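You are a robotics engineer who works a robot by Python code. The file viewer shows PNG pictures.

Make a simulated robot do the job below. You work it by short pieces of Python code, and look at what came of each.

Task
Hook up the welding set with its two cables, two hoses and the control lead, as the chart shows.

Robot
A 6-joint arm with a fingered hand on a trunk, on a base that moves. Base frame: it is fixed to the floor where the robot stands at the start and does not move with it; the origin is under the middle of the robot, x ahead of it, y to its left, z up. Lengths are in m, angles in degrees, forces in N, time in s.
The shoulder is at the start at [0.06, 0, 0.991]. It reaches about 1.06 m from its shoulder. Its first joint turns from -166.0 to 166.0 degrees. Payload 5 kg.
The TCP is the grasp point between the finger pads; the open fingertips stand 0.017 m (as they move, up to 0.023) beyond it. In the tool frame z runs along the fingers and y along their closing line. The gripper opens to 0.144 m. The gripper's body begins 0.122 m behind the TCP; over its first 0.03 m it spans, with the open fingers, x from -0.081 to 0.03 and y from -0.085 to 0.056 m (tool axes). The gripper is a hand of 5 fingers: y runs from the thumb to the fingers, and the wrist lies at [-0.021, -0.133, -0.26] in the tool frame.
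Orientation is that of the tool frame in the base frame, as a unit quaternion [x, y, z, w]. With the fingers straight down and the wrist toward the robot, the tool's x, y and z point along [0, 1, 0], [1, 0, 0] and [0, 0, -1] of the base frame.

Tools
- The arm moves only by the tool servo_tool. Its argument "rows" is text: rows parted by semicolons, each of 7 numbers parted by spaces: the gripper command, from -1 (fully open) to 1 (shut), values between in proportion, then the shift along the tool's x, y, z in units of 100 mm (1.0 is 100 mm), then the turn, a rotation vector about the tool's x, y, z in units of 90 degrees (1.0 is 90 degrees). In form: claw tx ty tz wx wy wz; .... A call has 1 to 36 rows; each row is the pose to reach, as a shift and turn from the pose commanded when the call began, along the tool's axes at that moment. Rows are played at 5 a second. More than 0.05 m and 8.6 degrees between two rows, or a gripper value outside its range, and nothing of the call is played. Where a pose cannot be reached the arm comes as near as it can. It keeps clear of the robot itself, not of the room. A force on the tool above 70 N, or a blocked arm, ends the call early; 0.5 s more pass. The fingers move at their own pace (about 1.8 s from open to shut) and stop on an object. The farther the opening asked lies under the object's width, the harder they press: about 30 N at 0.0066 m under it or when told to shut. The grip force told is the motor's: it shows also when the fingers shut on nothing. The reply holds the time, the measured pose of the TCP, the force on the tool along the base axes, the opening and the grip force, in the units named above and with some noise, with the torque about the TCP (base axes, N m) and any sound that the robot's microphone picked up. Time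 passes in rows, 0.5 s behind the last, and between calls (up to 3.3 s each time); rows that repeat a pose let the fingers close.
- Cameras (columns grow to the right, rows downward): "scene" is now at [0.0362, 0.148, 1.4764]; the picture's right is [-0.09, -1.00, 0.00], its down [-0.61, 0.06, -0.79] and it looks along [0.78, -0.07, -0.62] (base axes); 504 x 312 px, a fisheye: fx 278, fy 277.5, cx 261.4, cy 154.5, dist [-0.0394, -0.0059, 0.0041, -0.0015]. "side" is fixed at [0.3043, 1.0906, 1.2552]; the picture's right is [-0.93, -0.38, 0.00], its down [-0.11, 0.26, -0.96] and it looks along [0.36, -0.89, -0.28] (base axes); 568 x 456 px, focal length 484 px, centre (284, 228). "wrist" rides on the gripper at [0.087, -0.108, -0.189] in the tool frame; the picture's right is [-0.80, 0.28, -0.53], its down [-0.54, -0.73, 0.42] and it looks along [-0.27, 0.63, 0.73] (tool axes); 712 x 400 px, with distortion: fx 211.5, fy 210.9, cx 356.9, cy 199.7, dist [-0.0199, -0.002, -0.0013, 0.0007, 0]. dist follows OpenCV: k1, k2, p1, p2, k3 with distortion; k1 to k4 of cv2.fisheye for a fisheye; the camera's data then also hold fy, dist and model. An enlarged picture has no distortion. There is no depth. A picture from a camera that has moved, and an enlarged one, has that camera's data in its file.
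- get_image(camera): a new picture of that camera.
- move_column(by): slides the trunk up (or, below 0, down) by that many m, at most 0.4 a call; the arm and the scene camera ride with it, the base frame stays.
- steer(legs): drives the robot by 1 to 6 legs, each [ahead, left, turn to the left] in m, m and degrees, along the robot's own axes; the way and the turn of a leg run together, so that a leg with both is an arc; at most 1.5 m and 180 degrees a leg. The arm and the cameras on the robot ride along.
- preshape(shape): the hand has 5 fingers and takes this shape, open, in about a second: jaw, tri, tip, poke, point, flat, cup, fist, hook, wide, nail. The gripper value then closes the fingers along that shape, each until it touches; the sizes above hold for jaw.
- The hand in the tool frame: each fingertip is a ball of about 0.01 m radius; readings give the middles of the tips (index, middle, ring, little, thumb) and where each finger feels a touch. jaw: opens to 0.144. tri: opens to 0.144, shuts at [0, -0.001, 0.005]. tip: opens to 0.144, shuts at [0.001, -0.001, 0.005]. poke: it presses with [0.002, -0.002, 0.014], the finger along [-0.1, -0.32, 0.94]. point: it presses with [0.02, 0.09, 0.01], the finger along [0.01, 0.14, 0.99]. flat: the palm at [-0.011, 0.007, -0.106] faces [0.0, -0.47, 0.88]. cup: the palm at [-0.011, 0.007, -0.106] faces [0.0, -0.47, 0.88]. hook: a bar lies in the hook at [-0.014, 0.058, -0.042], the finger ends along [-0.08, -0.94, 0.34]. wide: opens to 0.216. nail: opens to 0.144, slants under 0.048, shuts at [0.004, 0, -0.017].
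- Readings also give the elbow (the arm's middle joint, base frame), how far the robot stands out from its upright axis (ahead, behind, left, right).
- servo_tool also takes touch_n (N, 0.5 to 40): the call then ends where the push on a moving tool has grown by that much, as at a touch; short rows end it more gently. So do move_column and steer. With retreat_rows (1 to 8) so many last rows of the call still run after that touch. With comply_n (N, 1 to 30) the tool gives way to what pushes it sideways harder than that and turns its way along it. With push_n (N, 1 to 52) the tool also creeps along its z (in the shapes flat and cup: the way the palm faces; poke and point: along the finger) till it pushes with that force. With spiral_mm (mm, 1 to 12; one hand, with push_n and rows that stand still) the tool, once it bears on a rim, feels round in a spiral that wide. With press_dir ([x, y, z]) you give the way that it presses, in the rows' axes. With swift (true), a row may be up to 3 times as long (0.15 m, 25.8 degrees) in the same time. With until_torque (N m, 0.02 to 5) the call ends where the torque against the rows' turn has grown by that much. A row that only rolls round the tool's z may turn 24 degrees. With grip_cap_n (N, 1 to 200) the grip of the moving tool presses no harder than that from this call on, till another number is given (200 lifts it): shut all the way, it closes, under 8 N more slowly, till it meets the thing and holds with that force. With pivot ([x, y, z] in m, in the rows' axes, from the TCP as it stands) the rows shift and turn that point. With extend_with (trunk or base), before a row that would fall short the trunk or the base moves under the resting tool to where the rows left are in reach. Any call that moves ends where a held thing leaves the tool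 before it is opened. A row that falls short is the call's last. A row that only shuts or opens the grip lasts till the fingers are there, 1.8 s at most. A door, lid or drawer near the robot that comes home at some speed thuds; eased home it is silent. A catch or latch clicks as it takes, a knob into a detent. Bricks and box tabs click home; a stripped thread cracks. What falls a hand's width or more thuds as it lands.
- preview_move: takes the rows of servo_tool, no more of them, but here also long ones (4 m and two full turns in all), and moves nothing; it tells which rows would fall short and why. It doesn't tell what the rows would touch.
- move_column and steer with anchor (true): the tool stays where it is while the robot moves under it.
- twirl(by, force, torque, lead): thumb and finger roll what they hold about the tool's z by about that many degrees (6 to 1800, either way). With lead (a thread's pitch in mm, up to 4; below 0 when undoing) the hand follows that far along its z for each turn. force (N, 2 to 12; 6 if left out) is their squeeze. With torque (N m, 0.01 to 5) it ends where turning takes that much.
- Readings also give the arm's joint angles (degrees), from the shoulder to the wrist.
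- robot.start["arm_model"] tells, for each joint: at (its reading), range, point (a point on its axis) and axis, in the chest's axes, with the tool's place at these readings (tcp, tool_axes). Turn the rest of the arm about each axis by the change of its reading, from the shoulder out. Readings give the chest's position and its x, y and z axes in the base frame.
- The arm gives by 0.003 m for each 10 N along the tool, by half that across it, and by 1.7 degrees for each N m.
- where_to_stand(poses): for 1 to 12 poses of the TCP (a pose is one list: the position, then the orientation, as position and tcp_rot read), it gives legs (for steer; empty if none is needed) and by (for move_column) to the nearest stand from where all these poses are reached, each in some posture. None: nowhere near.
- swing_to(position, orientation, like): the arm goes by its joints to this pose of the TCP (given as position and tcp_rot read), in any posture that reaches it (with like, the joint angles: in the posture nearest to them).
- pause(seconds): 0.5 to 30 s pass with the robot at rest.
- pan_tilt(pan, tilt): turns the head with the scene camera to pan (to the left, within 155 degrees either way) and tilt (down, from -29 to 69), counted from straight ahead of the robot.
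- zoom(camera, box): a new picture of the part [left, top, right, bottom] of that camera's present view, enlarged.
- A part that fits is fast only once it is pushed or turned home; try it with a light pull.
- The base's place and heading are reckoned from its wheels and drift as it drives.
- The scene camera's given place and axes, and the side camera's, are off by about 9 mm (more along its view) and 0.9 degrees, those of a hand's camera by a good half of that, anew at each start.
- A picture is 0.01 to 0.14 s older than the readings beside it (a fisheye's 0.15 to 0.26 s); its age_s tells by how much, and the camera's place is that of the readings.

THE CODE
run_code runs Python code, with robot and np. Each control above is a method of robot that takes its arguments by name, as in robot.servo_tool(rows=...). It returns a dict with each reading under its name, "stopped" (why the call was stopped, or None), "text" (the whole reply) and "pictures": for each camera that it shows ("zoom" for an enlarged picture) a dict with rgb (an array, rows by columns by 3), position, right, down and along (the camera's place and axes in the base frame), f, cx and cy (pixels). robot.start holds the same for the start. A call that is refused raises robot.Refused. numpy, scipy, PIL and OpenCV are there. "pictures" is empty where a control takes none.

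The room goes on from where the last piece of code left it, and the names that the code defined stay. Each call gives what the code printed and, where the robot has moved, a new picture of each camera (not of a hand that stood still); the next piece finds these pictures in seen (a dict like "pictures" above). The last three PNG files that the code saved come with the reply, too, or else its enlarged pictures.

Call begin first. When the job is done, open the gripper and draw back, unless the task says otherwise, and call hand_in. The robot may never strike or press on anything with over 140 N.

Request:
begin()

```text
The code runs in /workdir/runs/start0.
clock: 0.0
position: [0.4154, 0.2511, 1.2875]
tcp_rot: [0.707, 0.707, -0.001, -0.001]
wrist_force: [-0.2, -0.4, 0.6]
torque: [0.0, -0.01, 0.01]
grip_width: 0.144
grasp_force: 0.0
shape: jaw
fingertips: [[0.0088, 0.0817, 0.0047], [-0.0158, 0.0822, 0.0062], [-0.0392, 0.0836, 0.0], [-0.0606, 0.0798, -0.0255], [-0.0001, -0.0822, 0.0031]]
joint angles: [-45.8, -12.8, 0.0, 78.7, -58.7, 105.0, 7.9]
elbow: [0.0318, -0.0269, 1.3477]
trunk travel left (down, up): [-0.4, 0.19]
robot x, y, heading: [0.0017, 0.0015, 0.1]
stands out: [0.523, 0.319, 0.356, 0.319]
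chest position: [0.0004, 0.0007, 0.9911]
chest axes: [[1.0, 0.0, -0.0002], [0.0, 1.0, -0.0009], [0.0002, 0.0009, 1.0]]
head pan, tilt: [-5.4, 38.0]
at 0 s; pictures: scene, wrist, side
```

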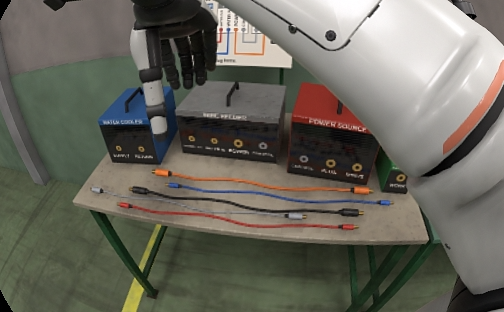

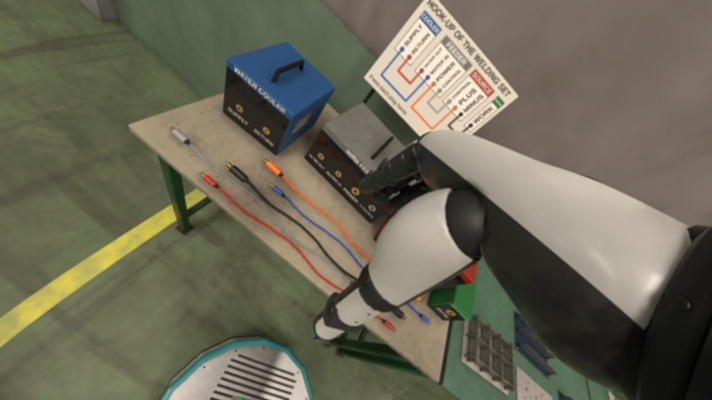

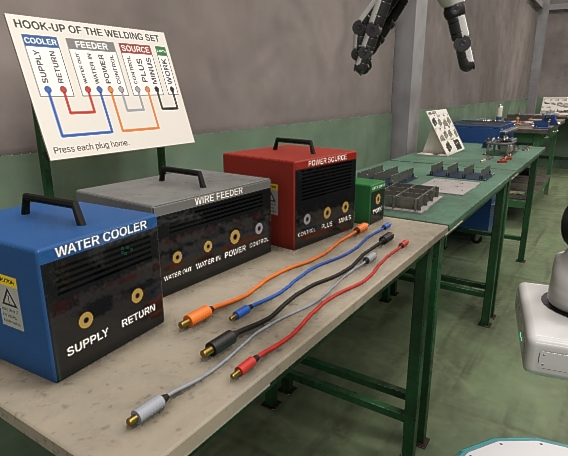

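```python
import json
s=robot.start
for k,v in s.items():
    if k not in('pictures','text'): print(k,v)
for c,p in s['pictures'].items():
    print(c,{k:(v if k!='rgb' else v.shape) for k,v in p.items()})
r=robot.zoom(camera='side',box=[0,0,220,176])
r=robot.zoom(camera='side',box=[30,170,290,380])
r=robot.zoom(camera='side',box=[230,130,430,290])
```

```text
stopped None
clock 0.0
position [0.4154, 0.2511, 1.2875]
tcp_rot [0.707, 0.707, -0.001, -0.001]
wrist_force [-0.2, -0.4, 0.6]
torque [0.0, -0.01, 0.01]
grip_width 0.144
grasp_force 0.0
shape jaw
fingertips [[0.0088, 0.0817, 0.0047], [-0.0158, 0.0822, 0.0062], [-0.0392, 0.0836, 0.0], [-0.0606, 0.0798, -0.0255], [-0.0001, -0.0822, 0.0031]]
joint angles [-45.8, -12.8, 0.0, 78.7, -58.7, 105.0, 7.9]
elbow [0.0318, -0.0269, 1.3477]
trunk travel left (down, up) [-0.4, 0.19]
robot x, y, heading [0.0017, 0.0015, 0.1]
stands out [0.523, 0.319, 0.356, 0.319]
chest position [0.0004, 0.0007, 0.9911]
chest axes [[1.0, 0.0, -0.0002], [0.0, 1.0, -0.0009], [0.0002, 0.0009, 1.0]]
head pan, tilt [-5.4, 38.0]
arm_model {'at': [-45.84, -12.83, 0.0, 78.73, -58.65, 104.95, 7.93], 'range': [[-164.0, 164.0], [-84.0, 118.0], [0.0, 0.0], [2.0, 147.0], [-164.0, 164.0], [-164.0, 164.0], [-172.0, 172.0]], 'point': [[0.0598, -0.0007, -0.1714], [0.0598, -0.0009, 0.0003], [0.0434, -0.0179, 0.1037], [0.0316, -0.0301, 0.3538], [0.104, 0.0443, 0.4432], [0.2813, 0.2269, 0.5573], [0.3234, 0.227, 0.5014]], 'axis': [[0.0002, 0.0009, -1.0], [-0.7174, 0.6966, 0.0005], [0.0, 0.0, 0.0], [-0.7174, 0.6966, 0.0005], [0.6358, 0.6546, 0.409], [0.2053, 0.8584, -0.4701], [0.6016, 0.0014, -0.7988]], 'slides': [False, False, False, False, False, False, False], 'tcp': [0.4146, 0.2486, 0.2971], 'tool_axes': [[-0.0002, 1.0, 0.0016], [1.0, 0.0003, -0.0003], [-0.0003, 0.0016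, -1.0]]}
scene {'position': array([0.0362, 0.148 , 1.4764]), 'right': array([-9.370e-02, -9.956e-01,  9.000e-04]), 'down': array([-0.6137,  0.0571, -0.7875]), 'along': array([ 0.784 , -0.0744, -0.6163]), 'f': 278.0, 'cx': 261.4, 'cy': 154.5, 'fy': 277.5, 'dist': array([-0.0394, -0.0059,  0.0041, -0.0015]), 'model': 'fisheye', 'age_s': 0.208, 'rgb': (312, 504, 3)}
wrist {'position': array([0.3075, 0.3377, 1.4756]), 'right': array([ 0.2849, -0.7948,  0.5356]), 'down': array([-0.7261, -0.5438, -0.4207]), 'along': array([ 0.6258, -0.2691, -0.7321]), 'f': 211.5, 'cx': 356.9, 'cy': 199.7, 'fy': 210.9, 'dist': array([-0.0199, -0.002 , -0.0013,  0.0007,  0.    ]), 'model': 'radial', 'age_s': 0.04, 'rgb': (400, 712, 3)}
side {'position': array([0.3043, 1.0906, 1.2552]), 'right': array([-0.9261, -0.3772,  0.    ]), 'down': array([-0.1071,  0.2629, -0.9588]), 'along': array([ 0.3617, -0.888 , -0.2839]), 'f': 483.6, 'cx': 284.0, 'cy': 228.0, 'age_s': 0.028, 'rgb': (456, 568, 3)}
at 0 s; pictures: 002_zoom.png, 003_zoom.png, 004_zoom.png
```

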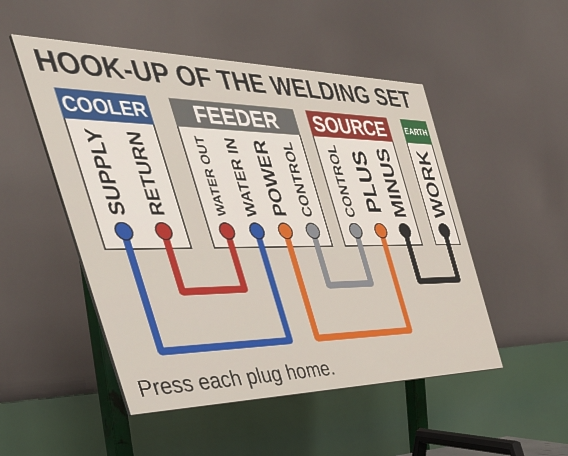

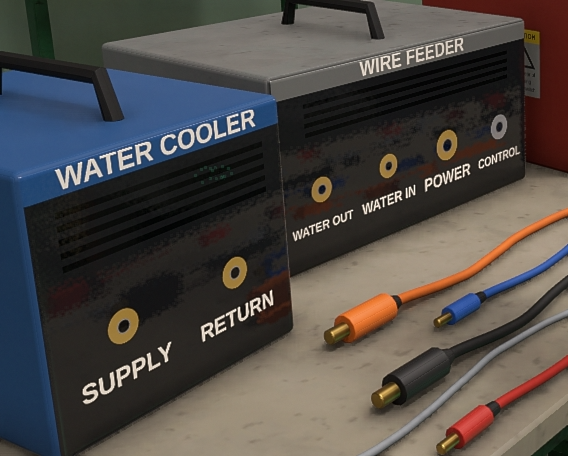

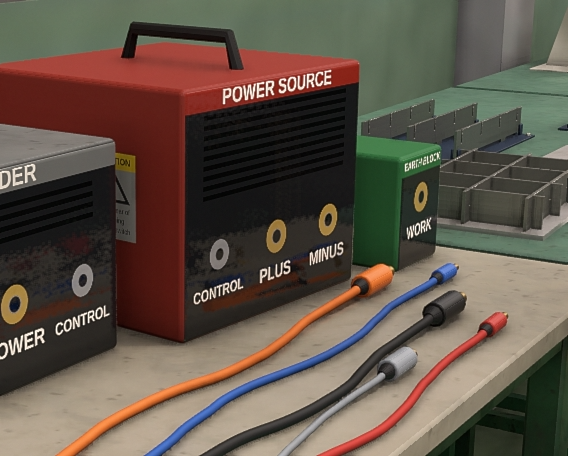

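```python
import cv2
from PIL import Image
from scipy.spatial.transform import Rotation as Rot
np.set_printoptions(precision=4,suppress=True,linewidth=160)
def ray(p,u,v):
    f=p['f'];fy=p.get('fy',f)
    if p.get('model')=='fisheye':
        K=np.array([[f,0,p['cx']],[0,fy,p['cy']],[0,0,1.]])
        xy=cv2.fisheye.undistortPoints(np.array([[[u,v]]],float),K,np.array(p['dist'],float))[0,0]
    elif p.get('model')=='radial':
        K=np.array([[f,0,p['cx']],[0,fy,p['cy']],[0,0,1.]])
        xy=cv2.undistortPoints(np.array([[[u,v]]],float),K,np.array(p['dist'],float))[0,0]
    else:
        xy=np.array([(u-p['cx'])/f,(v-p['cy'])/fy])
    d=np.array(p['right'])*xy[0]+np.array(p['down'])*xy[1]+np.array(p['along'])
    return np.array(p['position'],float),d/np.linalg.norm(d)
def proj(p,X):
    X=np.atleast_2d(np.array(X,float))-p['position']
    c=np.stack([X@p['right'],X@p['down'],X@p['along']],1)
    f=p['f'];fy=p.get('fy',f)
    K=np.array([[f,0,p['cx']],[0,fy,p['cy']],[0,0,1.]])
    if p.get('model')=='fisheye':
        return cv2.fisheye.projectPoints(c[None],np.zeros(3),np.zeros(3),K,np.array(p['dist'],float))[0][0]
    d=np.array(p['dist'],float) if p.get('model')=='radial' else np.zeros(5)
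    return cv2.projectPoints(c,np.zeros(3),np.zeros(3),K,d)[0][:,0]
def tri(rays):
    A=np.zeros((3,3));b=np.zeros(3)
    for o,d in rays:
        M=np.eye(3)-np.outer(d,d);A+=M;b+=M@o
    X=np.linalg.solve(A,b)
    return X,[float(np.linalg.norm(np.cross(X-o,d))) for o,d in rays]
def onz(p,u,v,z):
    o,d=ray(p,u,v);return o+d*(z-o[2])/d[2]
Z={}
Z['a']=robot.zoom(camera='scene',box=[70,80,270,240])['pictures']['zoom']
Z['b']=robot.zoom(camera='scene',box=[240,80,440,240])['pictures']['zoom']
print({k:(v if k!='rgb' else v.shape) for k,v in Z['a'].items()})
print({k:(v if k!='rgb' else v.shape) for k,v in Z['b'].items()})
```

```text
{'position': array([0.0362, 0.148 , 1.4764]), 'right': array([-0.0937, -0.9956,  0.0009]), 'down': array([-0.6137,  0.0571, -0.7875]), 'along': array([ 0.784 , -0.0744, -0.6163]), 'f': 545.7, 'cx': 486.3, 'cy': 236.5, 'age_s': 0.208, 'rgb': (504, 504, 3)}
{'position': array([0.0362, 0.148 , 1.4764]), 'right': array([-0.0937, -0.9956,  0.0009]), 'down': array([-0.6137,  0.0571, -0.7875]), 'along': array([ 0.784 , -0.0744, -0.6163]), 'f': 569.7, 'cx': 45.3, 'cy': 236.5, 'age_s': 0.208, 'rgb': (504, 504, 3)}
at 0 s; pictures: 005_zoom.png, 006_zoom.png
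```

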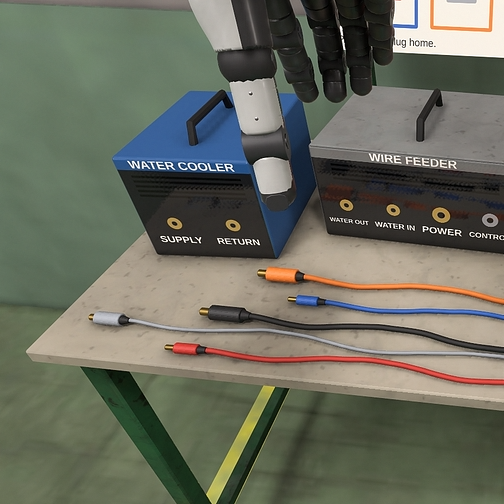

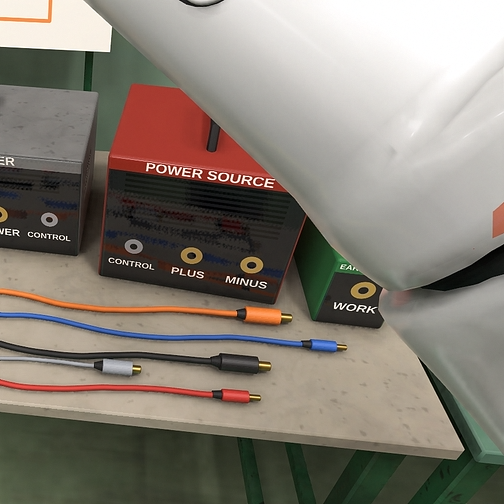

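```python
Z['s1']=robot.zoom(camera='side',box=[30,170,290,380])['pictures']['zoom']
Z['s2']=robot.zoom(camera='side',box=[230,130,430,290])['pictures']['zoom']
side=s['pictures']['side']
pts={
'SUPPLY':[('a',174.5,224),('s1',123,325)],
'RETURN':[('a',232.5,225.5),('s1',234.5,272.5)],
'WOUT':[('a',346,205),('s1',321.5,189.5)],
'WIN':[('a',393,210),('s1',388.5,166)],
'POWER':[('a',440.5,215),('s1',447,145)],
'FCTRL':[('a',489,220),('s1',499,127),('b',49,219),('s2',82,279)],
'SCTRL':[('b',133,246),('s2',219,254)],
'PLUS':[('b',191,255),('s2',276,236)],
'MINUS':[('b',251,264.5),('s2',328,219)],
'WORK':[('b',363,290),('s2',420.5,195.5)],
'orLtip':[('a',259,272),('s1',329,337)],
'blLtip':[('a',289,299),('s1',437,322)],
'bkLtip':[('a',199,312),('s1',377,400)],
'rdLtip':[('a',166,348),('s1',441,448)],
'coolerBR':[('a',277,259),('s1',293,329)],
'srcBL':[('b',99,275),('s2',185,342)],
'srcBR':[('b',275,304),('s2',351,278)],
'orRtip':[('b',291,319),('s2',394,270)],
'bkRtip':[('b',271,366),('s2',466,297)],
'rdRtip':[('b',260,398),('s2',508,316)],
'blRtip':[('b',346,348),('s2',459,266)],
'gyRtip':[('b',142,370),('s2',418,353)],
}
for k,l in pts.items():
    X,e=tri([ray(Z[c],u,v) for c,u,v in l]);print(k,X,np.round(e,4))
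```

```text
SUPPLY [0.82   0.6023 0.9236] [0.0013 0.0013]
RETURN [0.8057 0.5034 0.9237] [0.0018 0.0018]
WOUT [0.8516 0.3204 0.9226] [0.0015 0.0015]
WIN [0.8294 0.237  0.9221] [0.0013 0.0013]
POWER [0.8072 0.1545 0.9222] [0.001 0.001]
FCTRL [0.7856 0.0715 0.9221] [0.001  0.0015 0.0012 0.0003]
SCTRL [ 0.7052 -0.0518  0.9214] [0.0004 0.0004]
PLUS [ 0.6767 -0.1352  0.9208] [0.0002 0.0002]
MINUS [ 0.6476 -0.2179  0.9208] [0.0003 0.0003]
WORK [ 0.5818 -0.3563  0.9202] [0.0015 0.0015]
orLtip [0.753  0.4637 0.8614] [0.0028 0.0028]
blLtip [0.6885 0.4034 0.8574] [0.0017 0.0017]
bkLtip [0.6658 0.5339 0.8633] [0.0019 0.0019]
rdLtip [0.6007 0.5619 0.8582] [0.002 0.002]
coolerBR [0.7999 0.4462 0.8501] [0.0019 0.0019]
srcBL [ 0.7209 -0.0056  0.85  ] [0.0013 0.0013]
srcBR [ 0.6339 -0.2682  0.847 ] [0. 0.]
orRtip [ 0.5893 -0.2706  0.8599] [0.0001 0.0001]
bkRtip [ 0.505  -0.2045  0.8606] [0.0014 0.0014]
rdRtip [ 0.4596 -0.1719  0.8562] [0.001 0.001]
blRtip [ 0.5321 -0.327   0.8553] [0.0002 0.0002]
gyRtip [ 0.5154 -0.0289  0.8594] [0.0015 0.0015]
at 0 s; pictures: 007_zoom.png, 008_zoom.png
```

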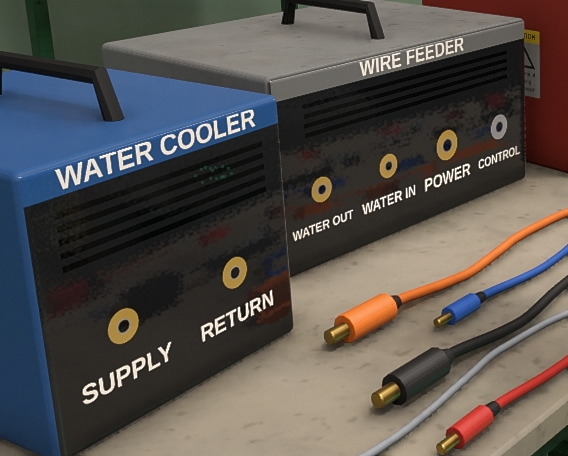

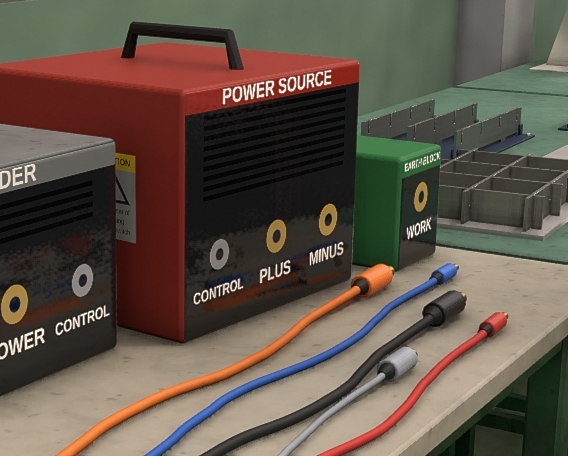

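```python
import datetime
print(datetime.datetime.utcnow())
def show(r,keys=('stopped','clock','position','tcp_rot','wrist_force','torque','grip_width','grasp_force')):
    print({k:r.get(k) for k in keys})
def still(g,n=3): return ';'.join([f'{g} 0 0 0 0 0 0']*n)
for sh in ['tri','tip','nail']:
    r=robot.preshape(shape=sh); print(sh,r['grip_width'],r['fingertips'])
    for g in (0.3,0.6,0.75):
        r=robot.servo_tool(rows=still(g,4)); print(' ',g,r['grip_width'],r['fingertips'])
    Z[sh]=robot.zoom(camera='side',box=[330,0,500,136])['pictures']['zoom']
print(r['text'])
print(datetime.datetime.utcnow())
```

```text
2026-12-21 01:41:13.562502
tri 0.1433 [[0.0115, 0.0811, 0.0053], [-0.0117, 0.0822, 0.0057], [-0.0366, -0.01, -0.0722], [-0.0526, -0.0125, -0.0817], [-0.0001, -0.0822, 0.0031]]
  0.3 0.0483 [[0.0123, 0.0336, 0.0062], [-0.011, 0.0351, 0.0067], [-0.0348, -0.01, -0.0782], [-0.0516, -0.0111, -0.0866], [-0.0006, -0.0363, 0.004]]
  0.6 0.0286 [[0.0128, 0.0238, 0.0045], [-0.0116, 0.0246, 0.0061], [-0.0351, -0.0099, -0.0785], [-0.052, -0.012, -0.0883], [0.0003, -0.025, 0.0041]]
  0.75 0.0169 [[0.0125, 0.019, 0.0057], [-0.0121, 0.0187, 0.0048], [-0.0351, -0.0099, -0.0785], [-0.052, -0.012, -0.0883], [0.001, -0.0207, 0.0036]]
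tip 0.1375 [[0.0014, 0.0802, 0.004], [-0.0123, -0.0068, -0.063], [-0.0351, -0.0099, -0.0785], [-0.052, -0.012, -0.0883], [-0.0004, -0.0822, 0.0029]]
  0.3 0.05 [[0.0, 0.0343, 0.0059], [-0.0122, -0.0055, -0.0671], [-0.0361, -0.0109, -0.0792], [-0.052, -0.012, -0.0883], [-0.0002, -0.0373, 0.004]]
  0.6 0.0257 [[-0.0005, 0.0241, 0.0063], [-0.0121, -0.0055, -0.0666], [-0.0361, -0.0109, -0.0792], [-0.051, -0.0124, -0.0875], [0.0002, -0.0251, 0.0043]]
  0.75 0.0179 [[0.0007, 0.0183, 0.0046], [-0.0121, -0.0055, -0.0666], [-0.0356, -0.0097, -0.0787], [-0.0523, -0.0118, -0.0877], [-0.0002, -0.0206, 0.0048]]
nail 0.1351 [[-0.0002, 0.0789, 0.0046], [-0.0121, -0.0055, -0.0666], [-0.0356, -0.0097, -0.0787], [-0.0523, -0.0118, -0.0877], [-0.0001, -0.0824, 0.003]]
  0.3 0.0502 [[0.0019, 0.0354, -0.014], [-0.0121, -0.0055, -0.0666], [-0.0356, -0.0097, -0.0787], [-0.0523, -0.0118, -0.0877], [0.0016, -0.0367, -0.0161]]
  0.6 0.0278 [[0.0028, 0.0249, -0.0157], [-0.0121, -0.0055, -0.0666], [-0.0355, -0.0105, -0.0773], [-0.0511, -0.0113, -0.0884], [0.003, -0.0251, -0.0183]]
  0.75 0.0165 [[0.0048, 0.0191, -0.0163], [-0.0121, -0.0055, -0.0666], [-0.0355, -0.0105, -0.0773], [-0.051, -0.0119, -0.0882], [0.0029, -0.0202, -0.0177]]
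clock: 20.2
position: [0.4149, 0.2506, 1.2883]
tcp_rot: [0.707, 0.707, -0.002, -0.001]
wrist_force: [-0.6, 0.1, 0.3]
mean force: [0.17, 0.02, 0.01]
torque: [0.0, -0.02, -0.02]
grip_width: 0.0165
grasp_force: 0.0
shape: nail
fingertips: [[0.0048, 0.0191, -0.0163], [-0.0121, -0.0055, -0.0666], [-0.0355, -0.0105, -0.0773], [-0.051, -0.0119, -0.0882], [0.0029, -0.0202, -0.0177]]
joint angles: [-45.8, -12.8, 0.0, 78.5, -58.7, 105.1, 7.7]
elbow: [0.032, -0.0285, 1.3446]
joints allow a turn about the tool's z of: [50.0, -120.0]
trunk travel left (down, up): [-0.4, 0.19]
robot x, y, heading: [0.0017, 0.0015, 0.1]
stands out: [0.495, 0.319, 0.355, 0.319]
chest position: [0.0004, 0.0007, 0.9911]
chest axes: [[1.0, 0.0, -0.0002], [0.0, 1.0, -0.0009], [0.0002, 0.0009, 1.0]]
head pan, tilt: [-5.4, 38.0]
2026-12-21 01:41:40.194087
at 20 s; pictures: scene, wrist, side, 013_zoom.png, 018_zoom.png, 023_zoom.png
```

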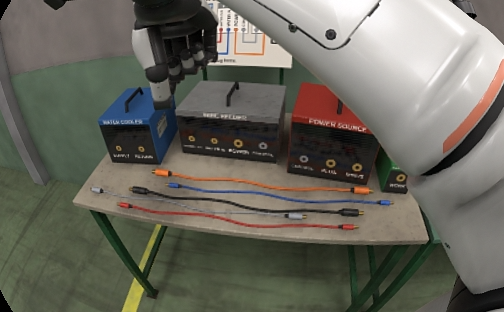

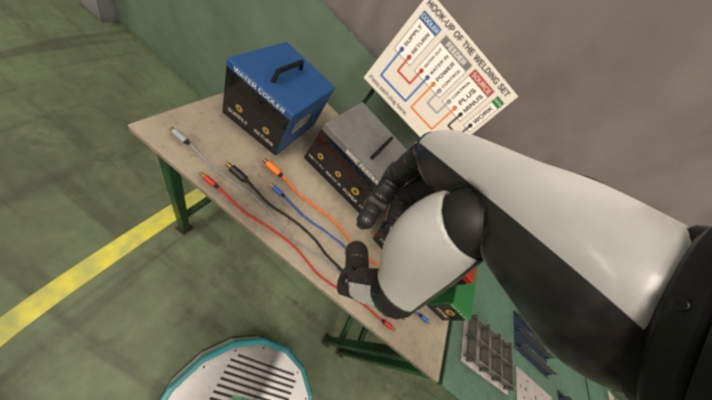

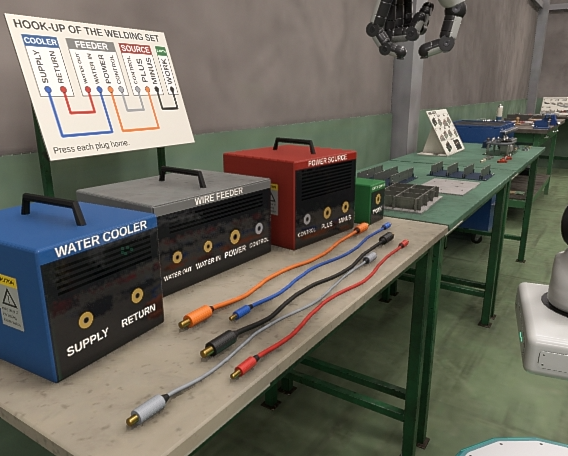

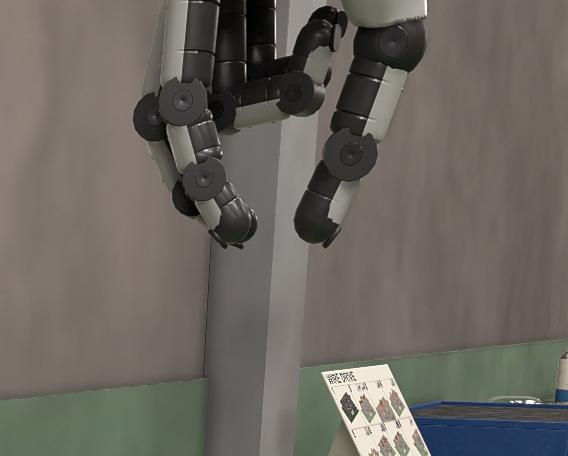

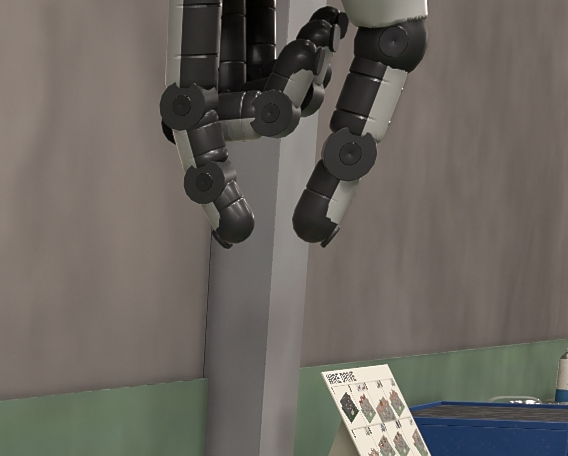

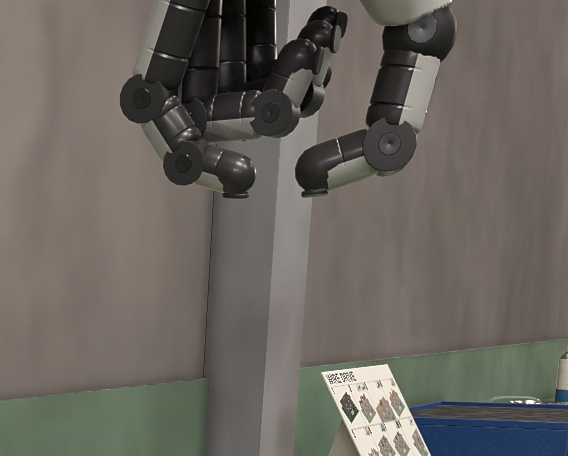

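```python
r=robot.preshape(shape='tri')
r=robot.servo_tool(rows=still(0.75,9))
r=robot.pan_tilt(pan=15,tilt=10)
print(r['pictures'].keys())
Z['h']=robot.zoom(camera='scene',box=[140,20,380,290])['pictures']['zoom']
print(r['fingertips'],r['position'])
```

```text
dict_keys([])
[[0.0123, 0.0189, 0.004], [-0.0116, 0.019, 0.0044], [-0.0355, -0.0105, -0.0773], [-0.0504, -0.0127, -0.0869], [0.0004, -0.0192, 0.005]] [0.4159, 0.2505, 1.2884]
at 26 s; pictures: scene, wrist, side, 028_zoom.png
```

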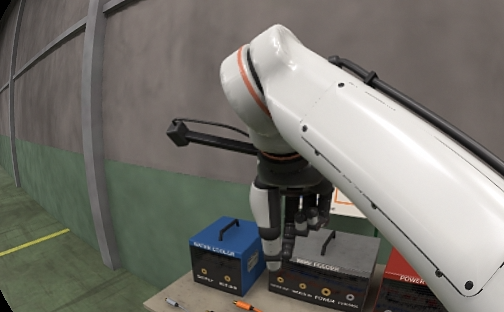

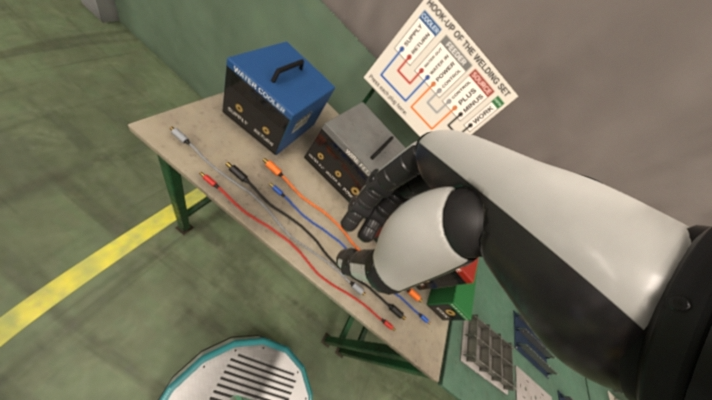

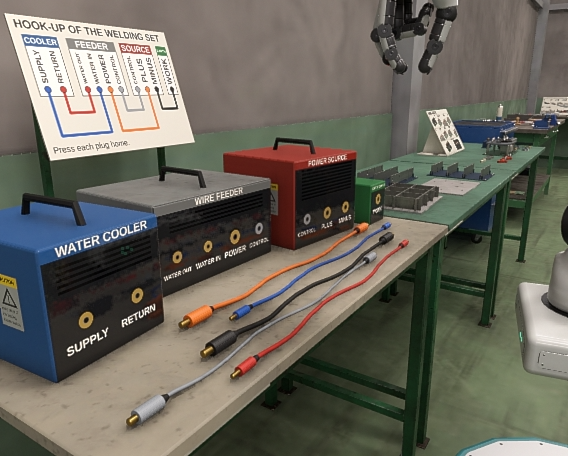

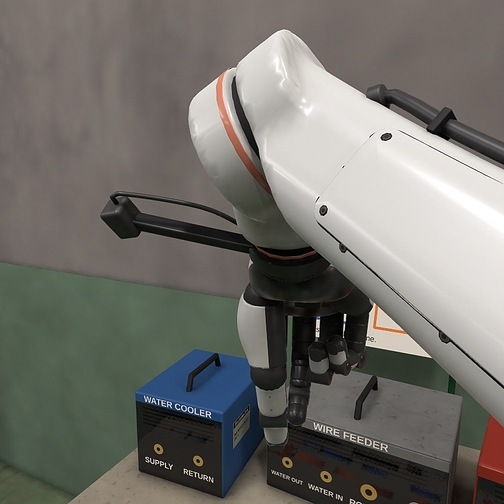

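```python
pts={
'coolerTFL':[('a',113,169),('s1',22,207)],
'feederTFL':[('a',310,145),('s1',270,84)],
'feederTFR':[('b',85,157),('s1',523,21)],
'srcTFL':[('b',108,158),('s2',183,92)],
'coolerBL':[('a',157,253),('s1',62,455)],
}
for k,l in pts.items():
    X,e=tri([ray(Z[c],u,v) for c,u,v in l]);print(k,X,np.round(e,4))
print('table FL',onz(Z['a'],27,351,0.85),'FR',onz(Z['b'],459,452,0.85), onz(Z['a'],500,398,0.85),onz(Z['b'],5,404,0.85))
r=robot.pan_tilt(pan=10,tilt=40)
Z['z1']=robot.zoom(camera='side',box=[170,290,270,370])['pictures']['zoom']
Z['z2']=robot.zoom(camera='side',box=[115,345,265,435])['pictures']['zoom']
Z['z3']=robot.zoom(camera='side',box=[65,270,160,346])['pictures']['zoom']
```

```text
coolerTFL [0.8266 0.6613 1.0298] [0.0019 0.0019]
feederTFL [0.8677 0.3636 1.0337] [0.003 0.003]
feederTFR [0.781  0.0165 1.0349] [0.004 0.004]
srcTFL [ 0.722  -0.0049  1.0732] [0.0021 0.0021]
coolerBL [0.829  0.6583 0.8555] [0.0024 0.0024]
table FL [0.624 0.769 0.85 ] FR [ 0.3679 -0.3839  0.85  ] [0.4787 0.0872 0.85  ] [0.487  0.1575 0.85  ]
at 28 s; pictures: scene, wrist, side, 031_zoom.png, 032_zoom.png, 033_zoom.png
```

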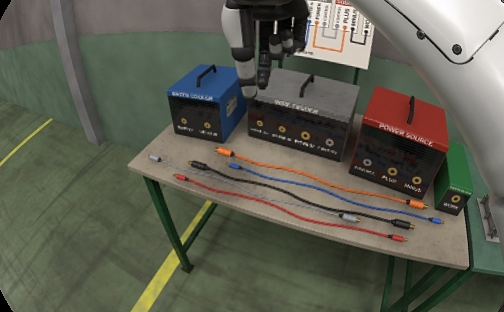

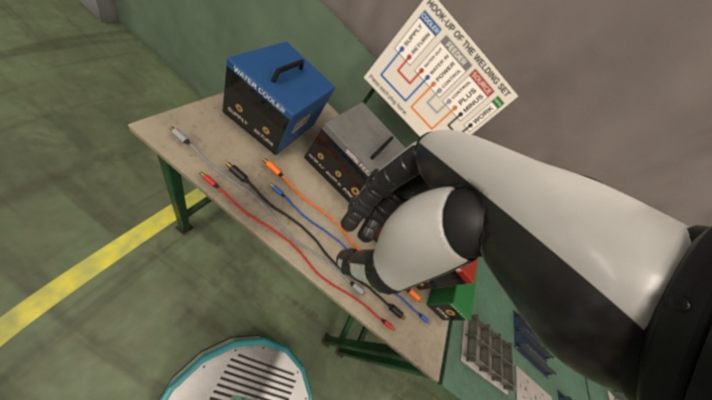

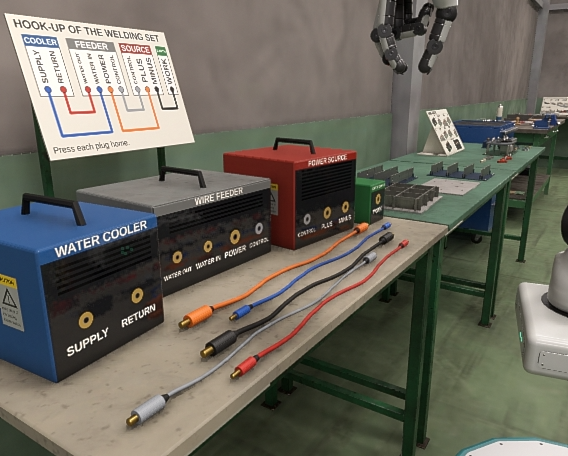

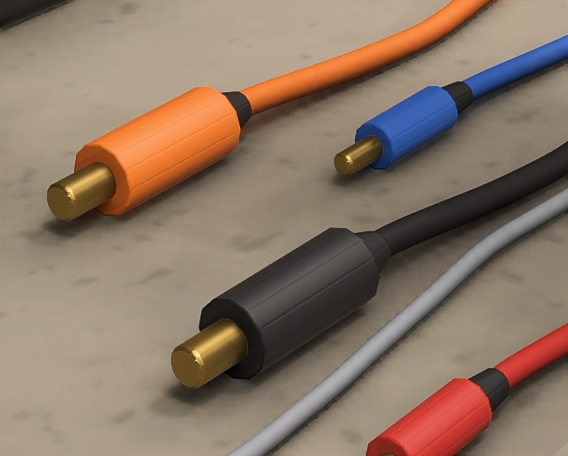

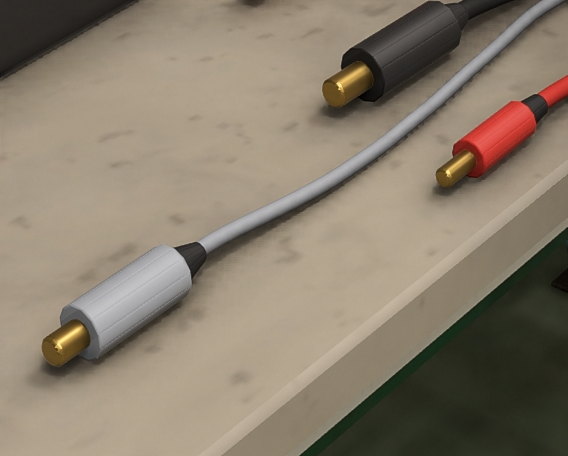

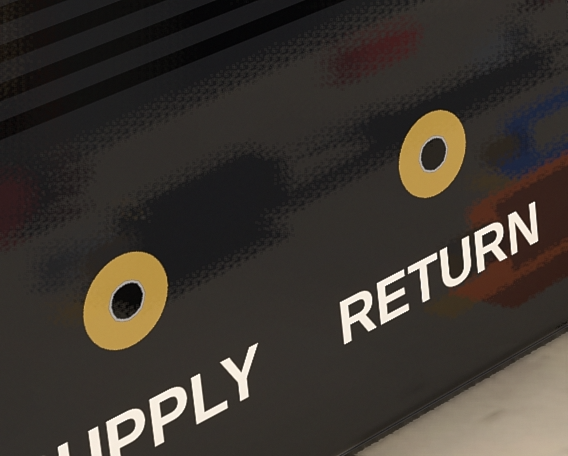

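```python
def grid(p,name,step=50,scale=2):
    im=cv2.resize(np.ascontiguousarray(p['rgb']),None,fx=scale,fy=scale,interpolation=cv2.INTER_CUBIC)
    Image.fromarray(im).save(name)
Z['c']=robot.zoom(camera='scene',box=[170,120,260,210])['pictures']['zoom']
Z['d']=robot.zoom(camera='scene',box=[135,110,225,200])['pictures']['zoom']
Z['e']=robot.zoom(camera='scene',box=[330,150,470,260])['pictures']['zoom']
for k in 'cde': print({a:(v if a!='rgb' else v.shape) for a,v in Z[k].items()})
```

```text
{'position': array([0.0336, 0.1735, 1.473 ]), 'right': array([ 0.1733, -0.9849,  0.0008]), 'down': array([-0.634 , -0.1122, -0.7652]), 'along': array([ 0.7537,  0.1321, -0.6438]), 'f': 1466.8, 'cx': 510.9, 'cy': 192.1, 'age_s': 0.197, 'rgb': (504, 504, 3)}
{'position': array([0.0336, 0.1735, 1.473 ]), 'right': array([ 0.1733, -0.9849,  0.0008]), 'down': array([-0.634 , -0.1122, -0.7652]), 'along': array([ 0.7537,  0.1321, -0.6438]), 'f': 1369.6, 'cx': 684.0, 'cy': 248.8, 'age_s': 0.197, 'rgb': (504, 504, 3)}
{'position': array([0.0336, 0.1735, 1.473 ]), 'right': array([ 0.1733, -0.9849,  0.0008]), 'down': array([-0.634 , -0.1122, -0.7652]), 'along': array([ 0.7537,  0.1321, -0.6438]), 'f': 627.9, 'cx': -158.7, 'cy': 90.5, 'age_s': 0.197, 'rgb': (504, 504, 3)}
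at 28 s; pictures: 035_zoom.png, 036_zoom.png, 037_zoom.png
```

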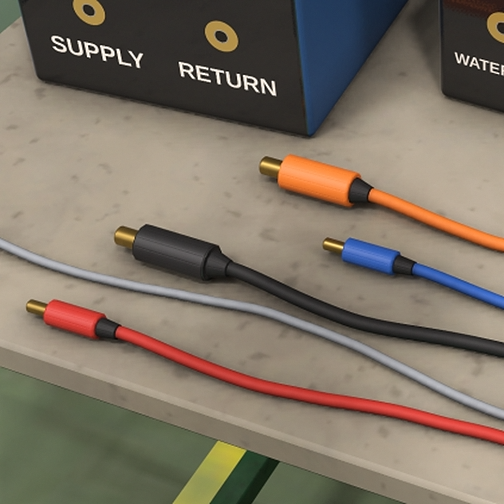

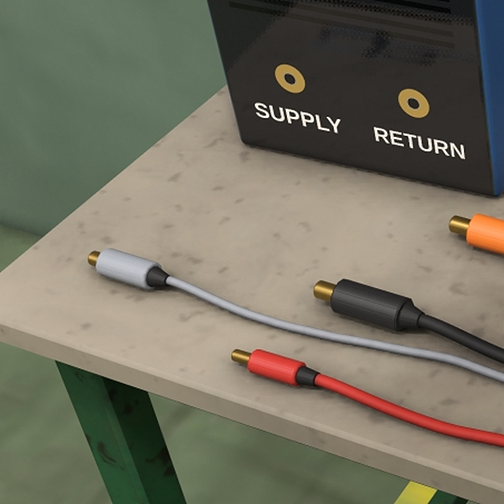

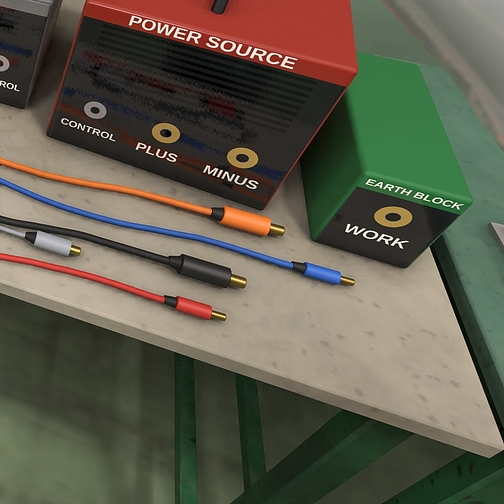

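```python
def seg(p,l,z):
    P=[onz(p,u,v,z) for u,v in l]
    d=P[0]-P[-1]
    print(np.array(P)[:,:2].tolist().__repr__()[:0],np.round(np.array(P)[:,:2],4).tolist(),'lens',np.round(np.linalg.norm(np.diff(P,axis=0),axis=1),4),'yaw',round(np.degrees(np.arctan2(d[1],d[0])),1))
seg(Z['c'],[(262,166),(283,171),(356,189),(371,194)],0.8625)
seg(Z['c'],[(117,235),(139,241),(214,262),(229,267)],0.8625)
seg(Z['c'],[(324,244),(345,250),(397,263),(413,268)],0.8585)
seg(Z['c'],[(28,305),(48,311),(101,327),(117,332)],0.8585)
seg(Z['d'],[(91,257),(103,261),(156,277),(169,281)],0.86)
for n,w,P in (('or',37,(320,180)),('bk',40,(176,252)),('bl',26,(371,256)),('rd',28,(75,319))):
    X=onz(Z['c'],*P,0.86);print(n,w*((X-Z['c']['position'])@Z['c']['along'])/Z['c']['f'])
am=s['arm_model']
AT=np.array(am['at']);PT=np.array(am['point']);AX=np.array(am['axis']);RNG=np.array(am['range'])
TCP0=np.array(am['tcp']);R0=np.array(am['tool_axes']).T
u_,_,v_=np.linalg.svd(R0);R0=u_@v_
def fk(q,allp=False):
    R=np.eye(3);t=np.zeros(3);ps=[]
    for i in range(7):
        ps.append(R@PT[i]+t)
        if i==2: continue
        Ri=Rot.from_rotvec(AX[i]/np.linalg.norm(AX[i])*np.radians(q[i]-AT[i])).as_matrix()
        t=R@(PT[i]-Ri@PT[i])+t;R=R@Ri
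    if allp: return R@TCP0+t,R@R0,np.array(ps)
    return R@TCP0+t,R@R0
from scipy.optimize import least_squares
IDX=[0,1,3,4,5,6]
def ik(p,R,q0,chest=np.array([0,0,0.991]),head=0):
    Rc=Rot.from_euler('z',head,degrees=True).as_matrix()
    pl=Rc.T@(np.array(p)-chest);Rl=Rc.T@R
    def res(x):
        q=np.zeros(7);q[IDX]=x;a,b=fk(q)
        return np.r_[a-pl,0.3*Rot.from_matrix(b@Rl.T).as_rotvec()]
    x0=np.clip(np.array(q0)[IDX],RNG[IDX,0]+.1,RNG[IDX,1]-.1)
    o=least_squares(res,x0,bounds=(RNG[IDX,0],RNG[IDX,1]),max_nfev=80)
    q=np.zeros(7);q[IDX]=o.x
    return q,np.linalg.norm(o.fun)
def Rgrip(yaw,tilt=0,roll=0):
    # tool x along the pin (yaw), z down; tilt leans the hand back from the pin
    c,s_=np.cos(np.radians(yaw)),np.sin(np.radians(yaw))
    R=np.array([[c,s_,0],[s_,-c,0],[0,0,-1.]])
    return R@Rot.from_euler('x',roll,degrees=True).as_matrix()@Rot.from_euler('y',tilt,degrees=True).as_matrix()
print(Rgrip(90),Rgrip(0,15))
```

```text
[[0.746, 0.4653], [0.7434, 0.4501], [0.7339, 0.3982], [0.7307, 0.3874]] lens [0.0154 0.0528 0.0113] yaw 78.9
 [[0.6645, 0.5338], [0.6615, 0.5183], [0.6513, 0.4661], [0.6486, 0.4556]] lens [0.0158 0.0532 0.0108] yaw 78.5
 [[0.6831, 0.4058], [0.68, 0.3914], [0.674, 0.3569], [0.6714, 0.3462]] lens [0.0147 0.0351 0.011 ] yaw 78.9
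 [[0.5999, 0.5649], [0.5972, 0.5511], [0.5901, 0.515], [0.5878, 0.5042]] lens [0.0141 0.0368 0.011 ] yaw 78.7
 [[0.6713, 0.7006], [0.6688, 0.6904], [0.6596, 0.6468], [0.6573, 0.6362]] lens [0.0105 0.0446 0.0108] yaw 77.7
or 0.024251895399747637
bk 0.024756749350618307
bl 0.016044819508123687
rd 0.01647552425680451
[[ 0.  1.  0.]
 [ 1. -0.  0.]
 [ 0.  0. -1.]] [[ 0.9659  0.      0.2588]
 [ 0.     -1.      0.    ]
 [ 0.2588  0.     -0.9659]]
at 28 s; pictures: none, as the robot has not moved
```

```python
rng_=np.random.default_rng(0)
def allik(p,R,chest,head=0,n=14):
    sols=[]
    for i in range(n):
        q0=np.array([rng_.uniform(-60,60),rng_.uniform(0,50),0,rng_.uniform(40,120),*rng_.uniform(-160,160,3)])
        q,e=ik(p,R,q0,chest,head)
        if e<1e-3 and not any(np.abs(q-x).max()<2 for x in sols): sols.append(q)
    return sols
np.set_printoptions(precision=4,suppress=True,linewidth=160)
for cz in (0.99,1.15):
  for left in (-0.15,0.15,0.4):
    print('chest',cz,'left',left)
    for nm,fw,z,R in (('pickL',0.55,0.865,Rgrip(90,8)),('ins',0.65,0.925,Rgrip(0,10)),('pickR',0.52,0.865,Rgrip(-90,8))):
        print('  ',nm,[np.round(q).astype(int).tolist() for q in allik([fw,left,z],R,np.array([0,0,cz]))])
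```

```text
chest 0.99 left -0.15
   pickL [[30, 4, 0, 124, 40, 37, -75], [30, 4, 0, 124, -121, -37, 124]]
   ins [[2, 16, 0, 99, 157, -72, -48], [2, 16, 0, 99, -63, 72, 92]]
   pickR [[9, 31, 0, 86, -149, -123, 38], [9, 31, 0, 86, -54, 123, 133]]
chest 0.99 left 0.15
   pickL [[-15, -2, 0, 131, -15, 16, 23]]
   ins [[-28, 28, 0, 83, -68, 100, 100]]
   pickR [[-19, 36, 0, 78, -128, -129, 68], [-19, 36, 0, 78, -41, 129, 155]]
chest 0.99 left 0.4
   pickL [[-44, 16, 0, 108, -52, 34, 71], [-44, 16, 0, 108, 146, -34, -92]]
   ins []
   pickR []
chest 1.15 left -0.15
   pickL [[30, 24, 0, 127, 86, 27, -121], [30, 24, 0, 127, -80, -27, 73]]
   ins [[2, 29, 0, 106, 142, -56, -35], [2, 29, 0, 106, -68, 56, 115]]
   pickR [[9, 45, 0, 89, -42, 99, 149], [9, 45, 0, 89, -161, -100, 30]]
chest 1.15 left 0.15
   pickL [[-15, 19, 0, 135, 16, -14, 7]]
   ins [[-28, 39, 0, 90, 164, -82, -14], [-28, 39, 0, 90, -63, 82, 119]]
   pickR [[-19, 49, 0, 82, -141, -105, 53], [-19, 49, 0, 82, -28, 105, 167]]
chest 1.15 left 0.4
   pickL [[-44, 32, 0, 112, 105, -23, -53], [-44, 32, 0, 112, -87, 23, 115]]
   ins [[-46, 68, 0, 37, -72, 119, 101]]
   pickR [[-38, 73, 0, 36, -32, 132, 171], [-38, 73, 0, 36, -115, -132, 88]]
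at 28 s; pictures: none, as the robot has not moved
```

```python
TY=np.radians(-12.5);EW=np.array([np.cos(TY),np.sin(TY),0]);EU=np.array([-np.sin(TY),np.cos(TY),0]);EZ=np.array([0,0,1.])
def W(w,u,z=0): return w*EW+u*EU+z*EZ
def T(p): p=np.array(p);return np.array([p@EW,p@EU,p[2]])
r=robot.steer(legs=[[0,0,-12.5],[0.02,0.58,0]])
print(r['text'])
r=robot.pan_tilt(pan=0,tilt=42)
```

```text
clock: 31.9
position: [0.6038, 0.7218, 1.2879]
tcp_rot: [0.78, 0.626, -0.001, 0.0]
wrist_force: [-1.0, 0.3, 0.2]
torque: [0.0, 0.01, -0.02]
grip_width: 0.0167
grasp_force: 0.1
shape: tri
fingertips: [[0.0123, 0.0189, 0.004], [-0.0116, 0.019, 0.0044], [-0.0355, -0.0105, -0.0773], [-0.0504, -0.0127, -0.0869], [0.0004, -0.0192, 0.005]]
joint angles: [-45.7, -13.0, 0.0, 78.7, -58.7, 105.1, 7.6]
elbow: [0.1712, 0.5332, 1.3432]
trunk travel left (down, up): [-0.4, 0.19]
robot x, y, heading: [0.1453, 0.5637, -12.5]
stands out: [0.49, 0.319, 0.354, 0.319]
chest position: [0.1457, 0.5694, 0.9908]
chest axes: [[0.9764, -0.2158, -0.0001], [0.2158, 0.9764, -0.0006], [0.0003, 0.0006, 1.0]]
head pan, tilt: [10.0, 40.1]
at 33 s; pictures: scene, wrist, side
```

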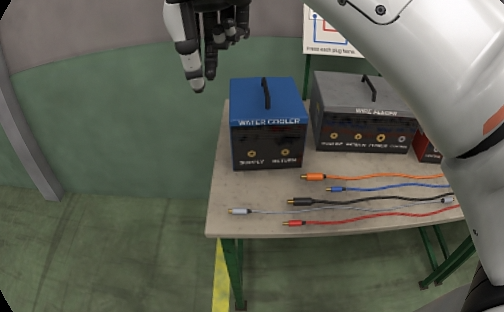

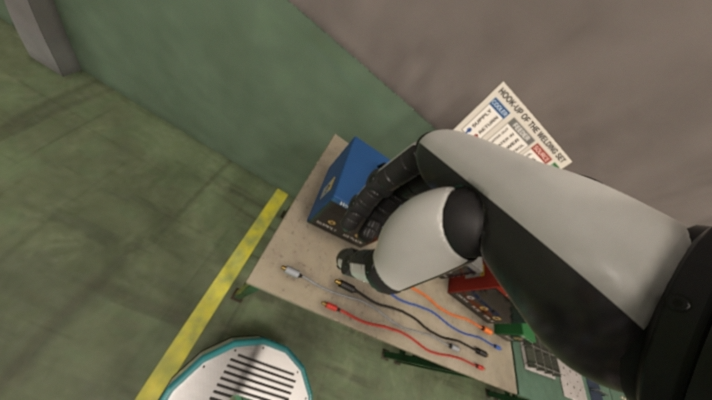

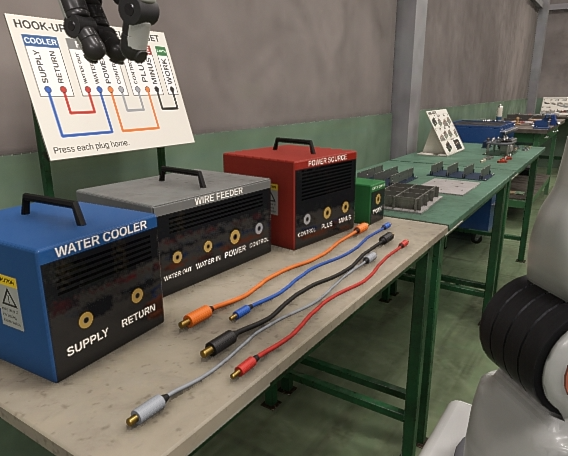

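```python
ST={'g':0.75,'last':r}
def rd(r=None):
    if r is not None: ST['last']=r
    r=ST['last'];return np.array(r['position'],float),Rot.from_quat(r['tcp_rot']).as_matrix()
def path(wps,step=0.03,ang=6.0,start=None):
    p,R=start if start is not None else rd();out=[]
    for (p1,R1) in wps:
        p1=np.array(p1,float)
        if R1 is None:R1=R
        rv=Rot.from_matrix(R.T@R1).as_rotvec()
        n=max(1,int(np.ceil(max(np.linalg.norm(p1-p)/step,np.degrees(np.linalg.norm(rv))/ang))))
        for i in range(1,n+1):
            out.append((p+(p1-p)*i/n,R@Rot.from_rotvec(rv*i/n).as_matrix()))
        p,R=p1,R1
    return out
def rows(ps,g,start=None):
    p0,R0_=start if start is not None else rd();L=[]
    for p,R in ps:
        t=R0_.T@(p-p0)/0.1;w=Rot.from_matrix(R0_.T@R).as_rotvec()/(np.pi/2)
        L.append(' '.join(f'{x:.5f}' for x in (g,*t,*w)))
    return ';'.join(L)
def simpath(ps,verbose=True):
    r=ST['last'];q=np.array(r['joint angles'],float);ch=np.array(r['chest position']);hd=r['robot x, y, heading'][2]
    Q=[q];worst=0
    for p,R in ps:
        q,e=ik(p,R,q,ch,hd);Q.append(q);worst=max(worst,e)
    Q=np.array(Q);d=np.abs(np.diff(Q,axis=0)).max()
    if verbose: print('sim: n',len(ps),'err %.4f maxstep %.1f'%(worst,d),'end',np.round(Q[-1]).astype(int).tolist(),'minJ6',round(np.abs(Q[:,5]).min()))
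    return Q,worst,d
def brief(r):
    p,R=rd(r);yaw=np.degrees(np.arctan2(R[1,0],R[0,0]))
    print('t',r['clock'],'stop',r['stopped'],'wuz',T(p),'yaw %.1f tilt %.1f'%(yaw,np.degrees(np.arcsin(R[2,0]))),'F',r.get('mean force',r['wrist_force']),'Tq',r['torque'],'gw',r['grip_width'],'gf',r['grasp_force'],'q',r['joint angles'])
def go(wps,g=None,step=0.03,ang=6.0,hold=1,check=True,quiet=False,**kw):
    if g is not None: ST['g']=g
    ps=path(wps,step,ang)
    if check:
        Q,e,d=simpath(ps,verbose=not quiet)
        if e>0.004 or d>35: raise RuntimeError('path bad %g %g'%(e,d))
    ps=ps+[ps[-1]]*hold
    while ps:
        n=len(ps) if len(ps)<=36 else min(36,len(ps)-4)
        chunk,ps=ps[:n],ps[n:]
        r=robot.servo_tool(rows=rows(chunk,ST['g']),**kw);rd(r)
        if r['stopped']: break
    if not quiet or r['stopped']: brief(r)
    return r
def grip(g,n=3,**kw):
    ST['g']=g;r=robot.servo_tool(rows=still(g,n),**kw);brief(r);return r
print(r.keys())
brief(r)
for wp in ([(W(0.5,0.62,1.15),Rgrip(78,0)),(W(0.52,0.66,1.02),Rgrip(-8,20))],[(W(0.5,0.62,1.15),Rgrip(78,0)),(W(0.585,0.505,0.95),Rgrip(78.9,8)),(W(0.585,0.505,0.87),Rgrip(78.9,8))]):
    Q,_,_=simpath(path(wp));print(np.round(Q[::3]).astype(int))
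```

```text
dict_keys(['stopped', 'text', 'clock', 'position', 'tcp_rot', 'wrist_force', 'torque', 'grip_width', 'grasp_force', 'shape', 'fingertips', 'joint angles', 'elbow', 'trunk travel left (down, up)', 'robot x, y, heading', 'stands out', 'chest position', 'chest axes', 'head pan, tilt', 'pictures'])
t 33.0 stop None wuz [0.4336 0.8361 1.2871] yaw 77.7 tilt -0.1 F [0.1, 0.0, -1.0] Tq [-0.02, 0.02, 0.02] gw 0.0167 gf 0.0 q [-45.7, -12.9, 0.0, 78.7, -58.7, 105.1, 7.7]
sim: n 24 err 0.0000 maxstep 10.7 end [-32, -10, 0, 118, -71, 94, 107] minJ6 65
[[-46 -13   0  79 -59 105   8]
 [-33 -21   0  92 -47  91   4]
 [-17 -25   0 102 -34  79  -4]
 [ -2 -25   0 109 -20  69 -17]
 [-10 -28   0 116 -34  65  15]
 [-18 -27   0 120 -50  68  45]
 [-24 -23   0 121 -62  76  70]
 [-29 -17   0 121 -69  86  90]
 [-32 -10   0 118 -71  94 107]]
sim: n 21 err 0.0000 maxstep 6.0 end [21, 2, 0, 126, 38, 31, -65] minJ6 31
[[-46 -13   0  79 -59 105   8]
 [-33 -21   0  92 -47  91   4]
 [-17 -25   0 102 -34  79  -4]
 [ -2 -25   0 109 -20  69 -17]
 [  7 -21   0 116  -6  58 -26]
 [ 15 -14   0 119   8  48 -38]
 [ 21  -4   0 120  23  42 -53]
 [ 21   2   0 126  38  31 -65]]
at 33 s; pictures: none, as the robot has not moved
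```

```python
r=go([(W(0.47,0.62,1.15),Rgrip(78,0)),(W(0.47,0.62,1.02),Rgrip(-8,20))])
```

```text
sim: n 24 err 0.0000 maxstep 10.2 end [-30, -21, 0, 127, -71, 94, 105] minJ6 67
t 35.4 stop None wuz [0.4685 0.6182 1.142 ] yaw 72.8 tilt 1.4 F [0.0, 0.4, -0.2] Tq [0.02, 0.04, -0.03] gw 0.0167 gf 0.0 q [-3.6, -31.5, 0.0, 114.8, -23.7, 69.2, -9.3]
at 35 s; pictures: scene, wrist, side
```

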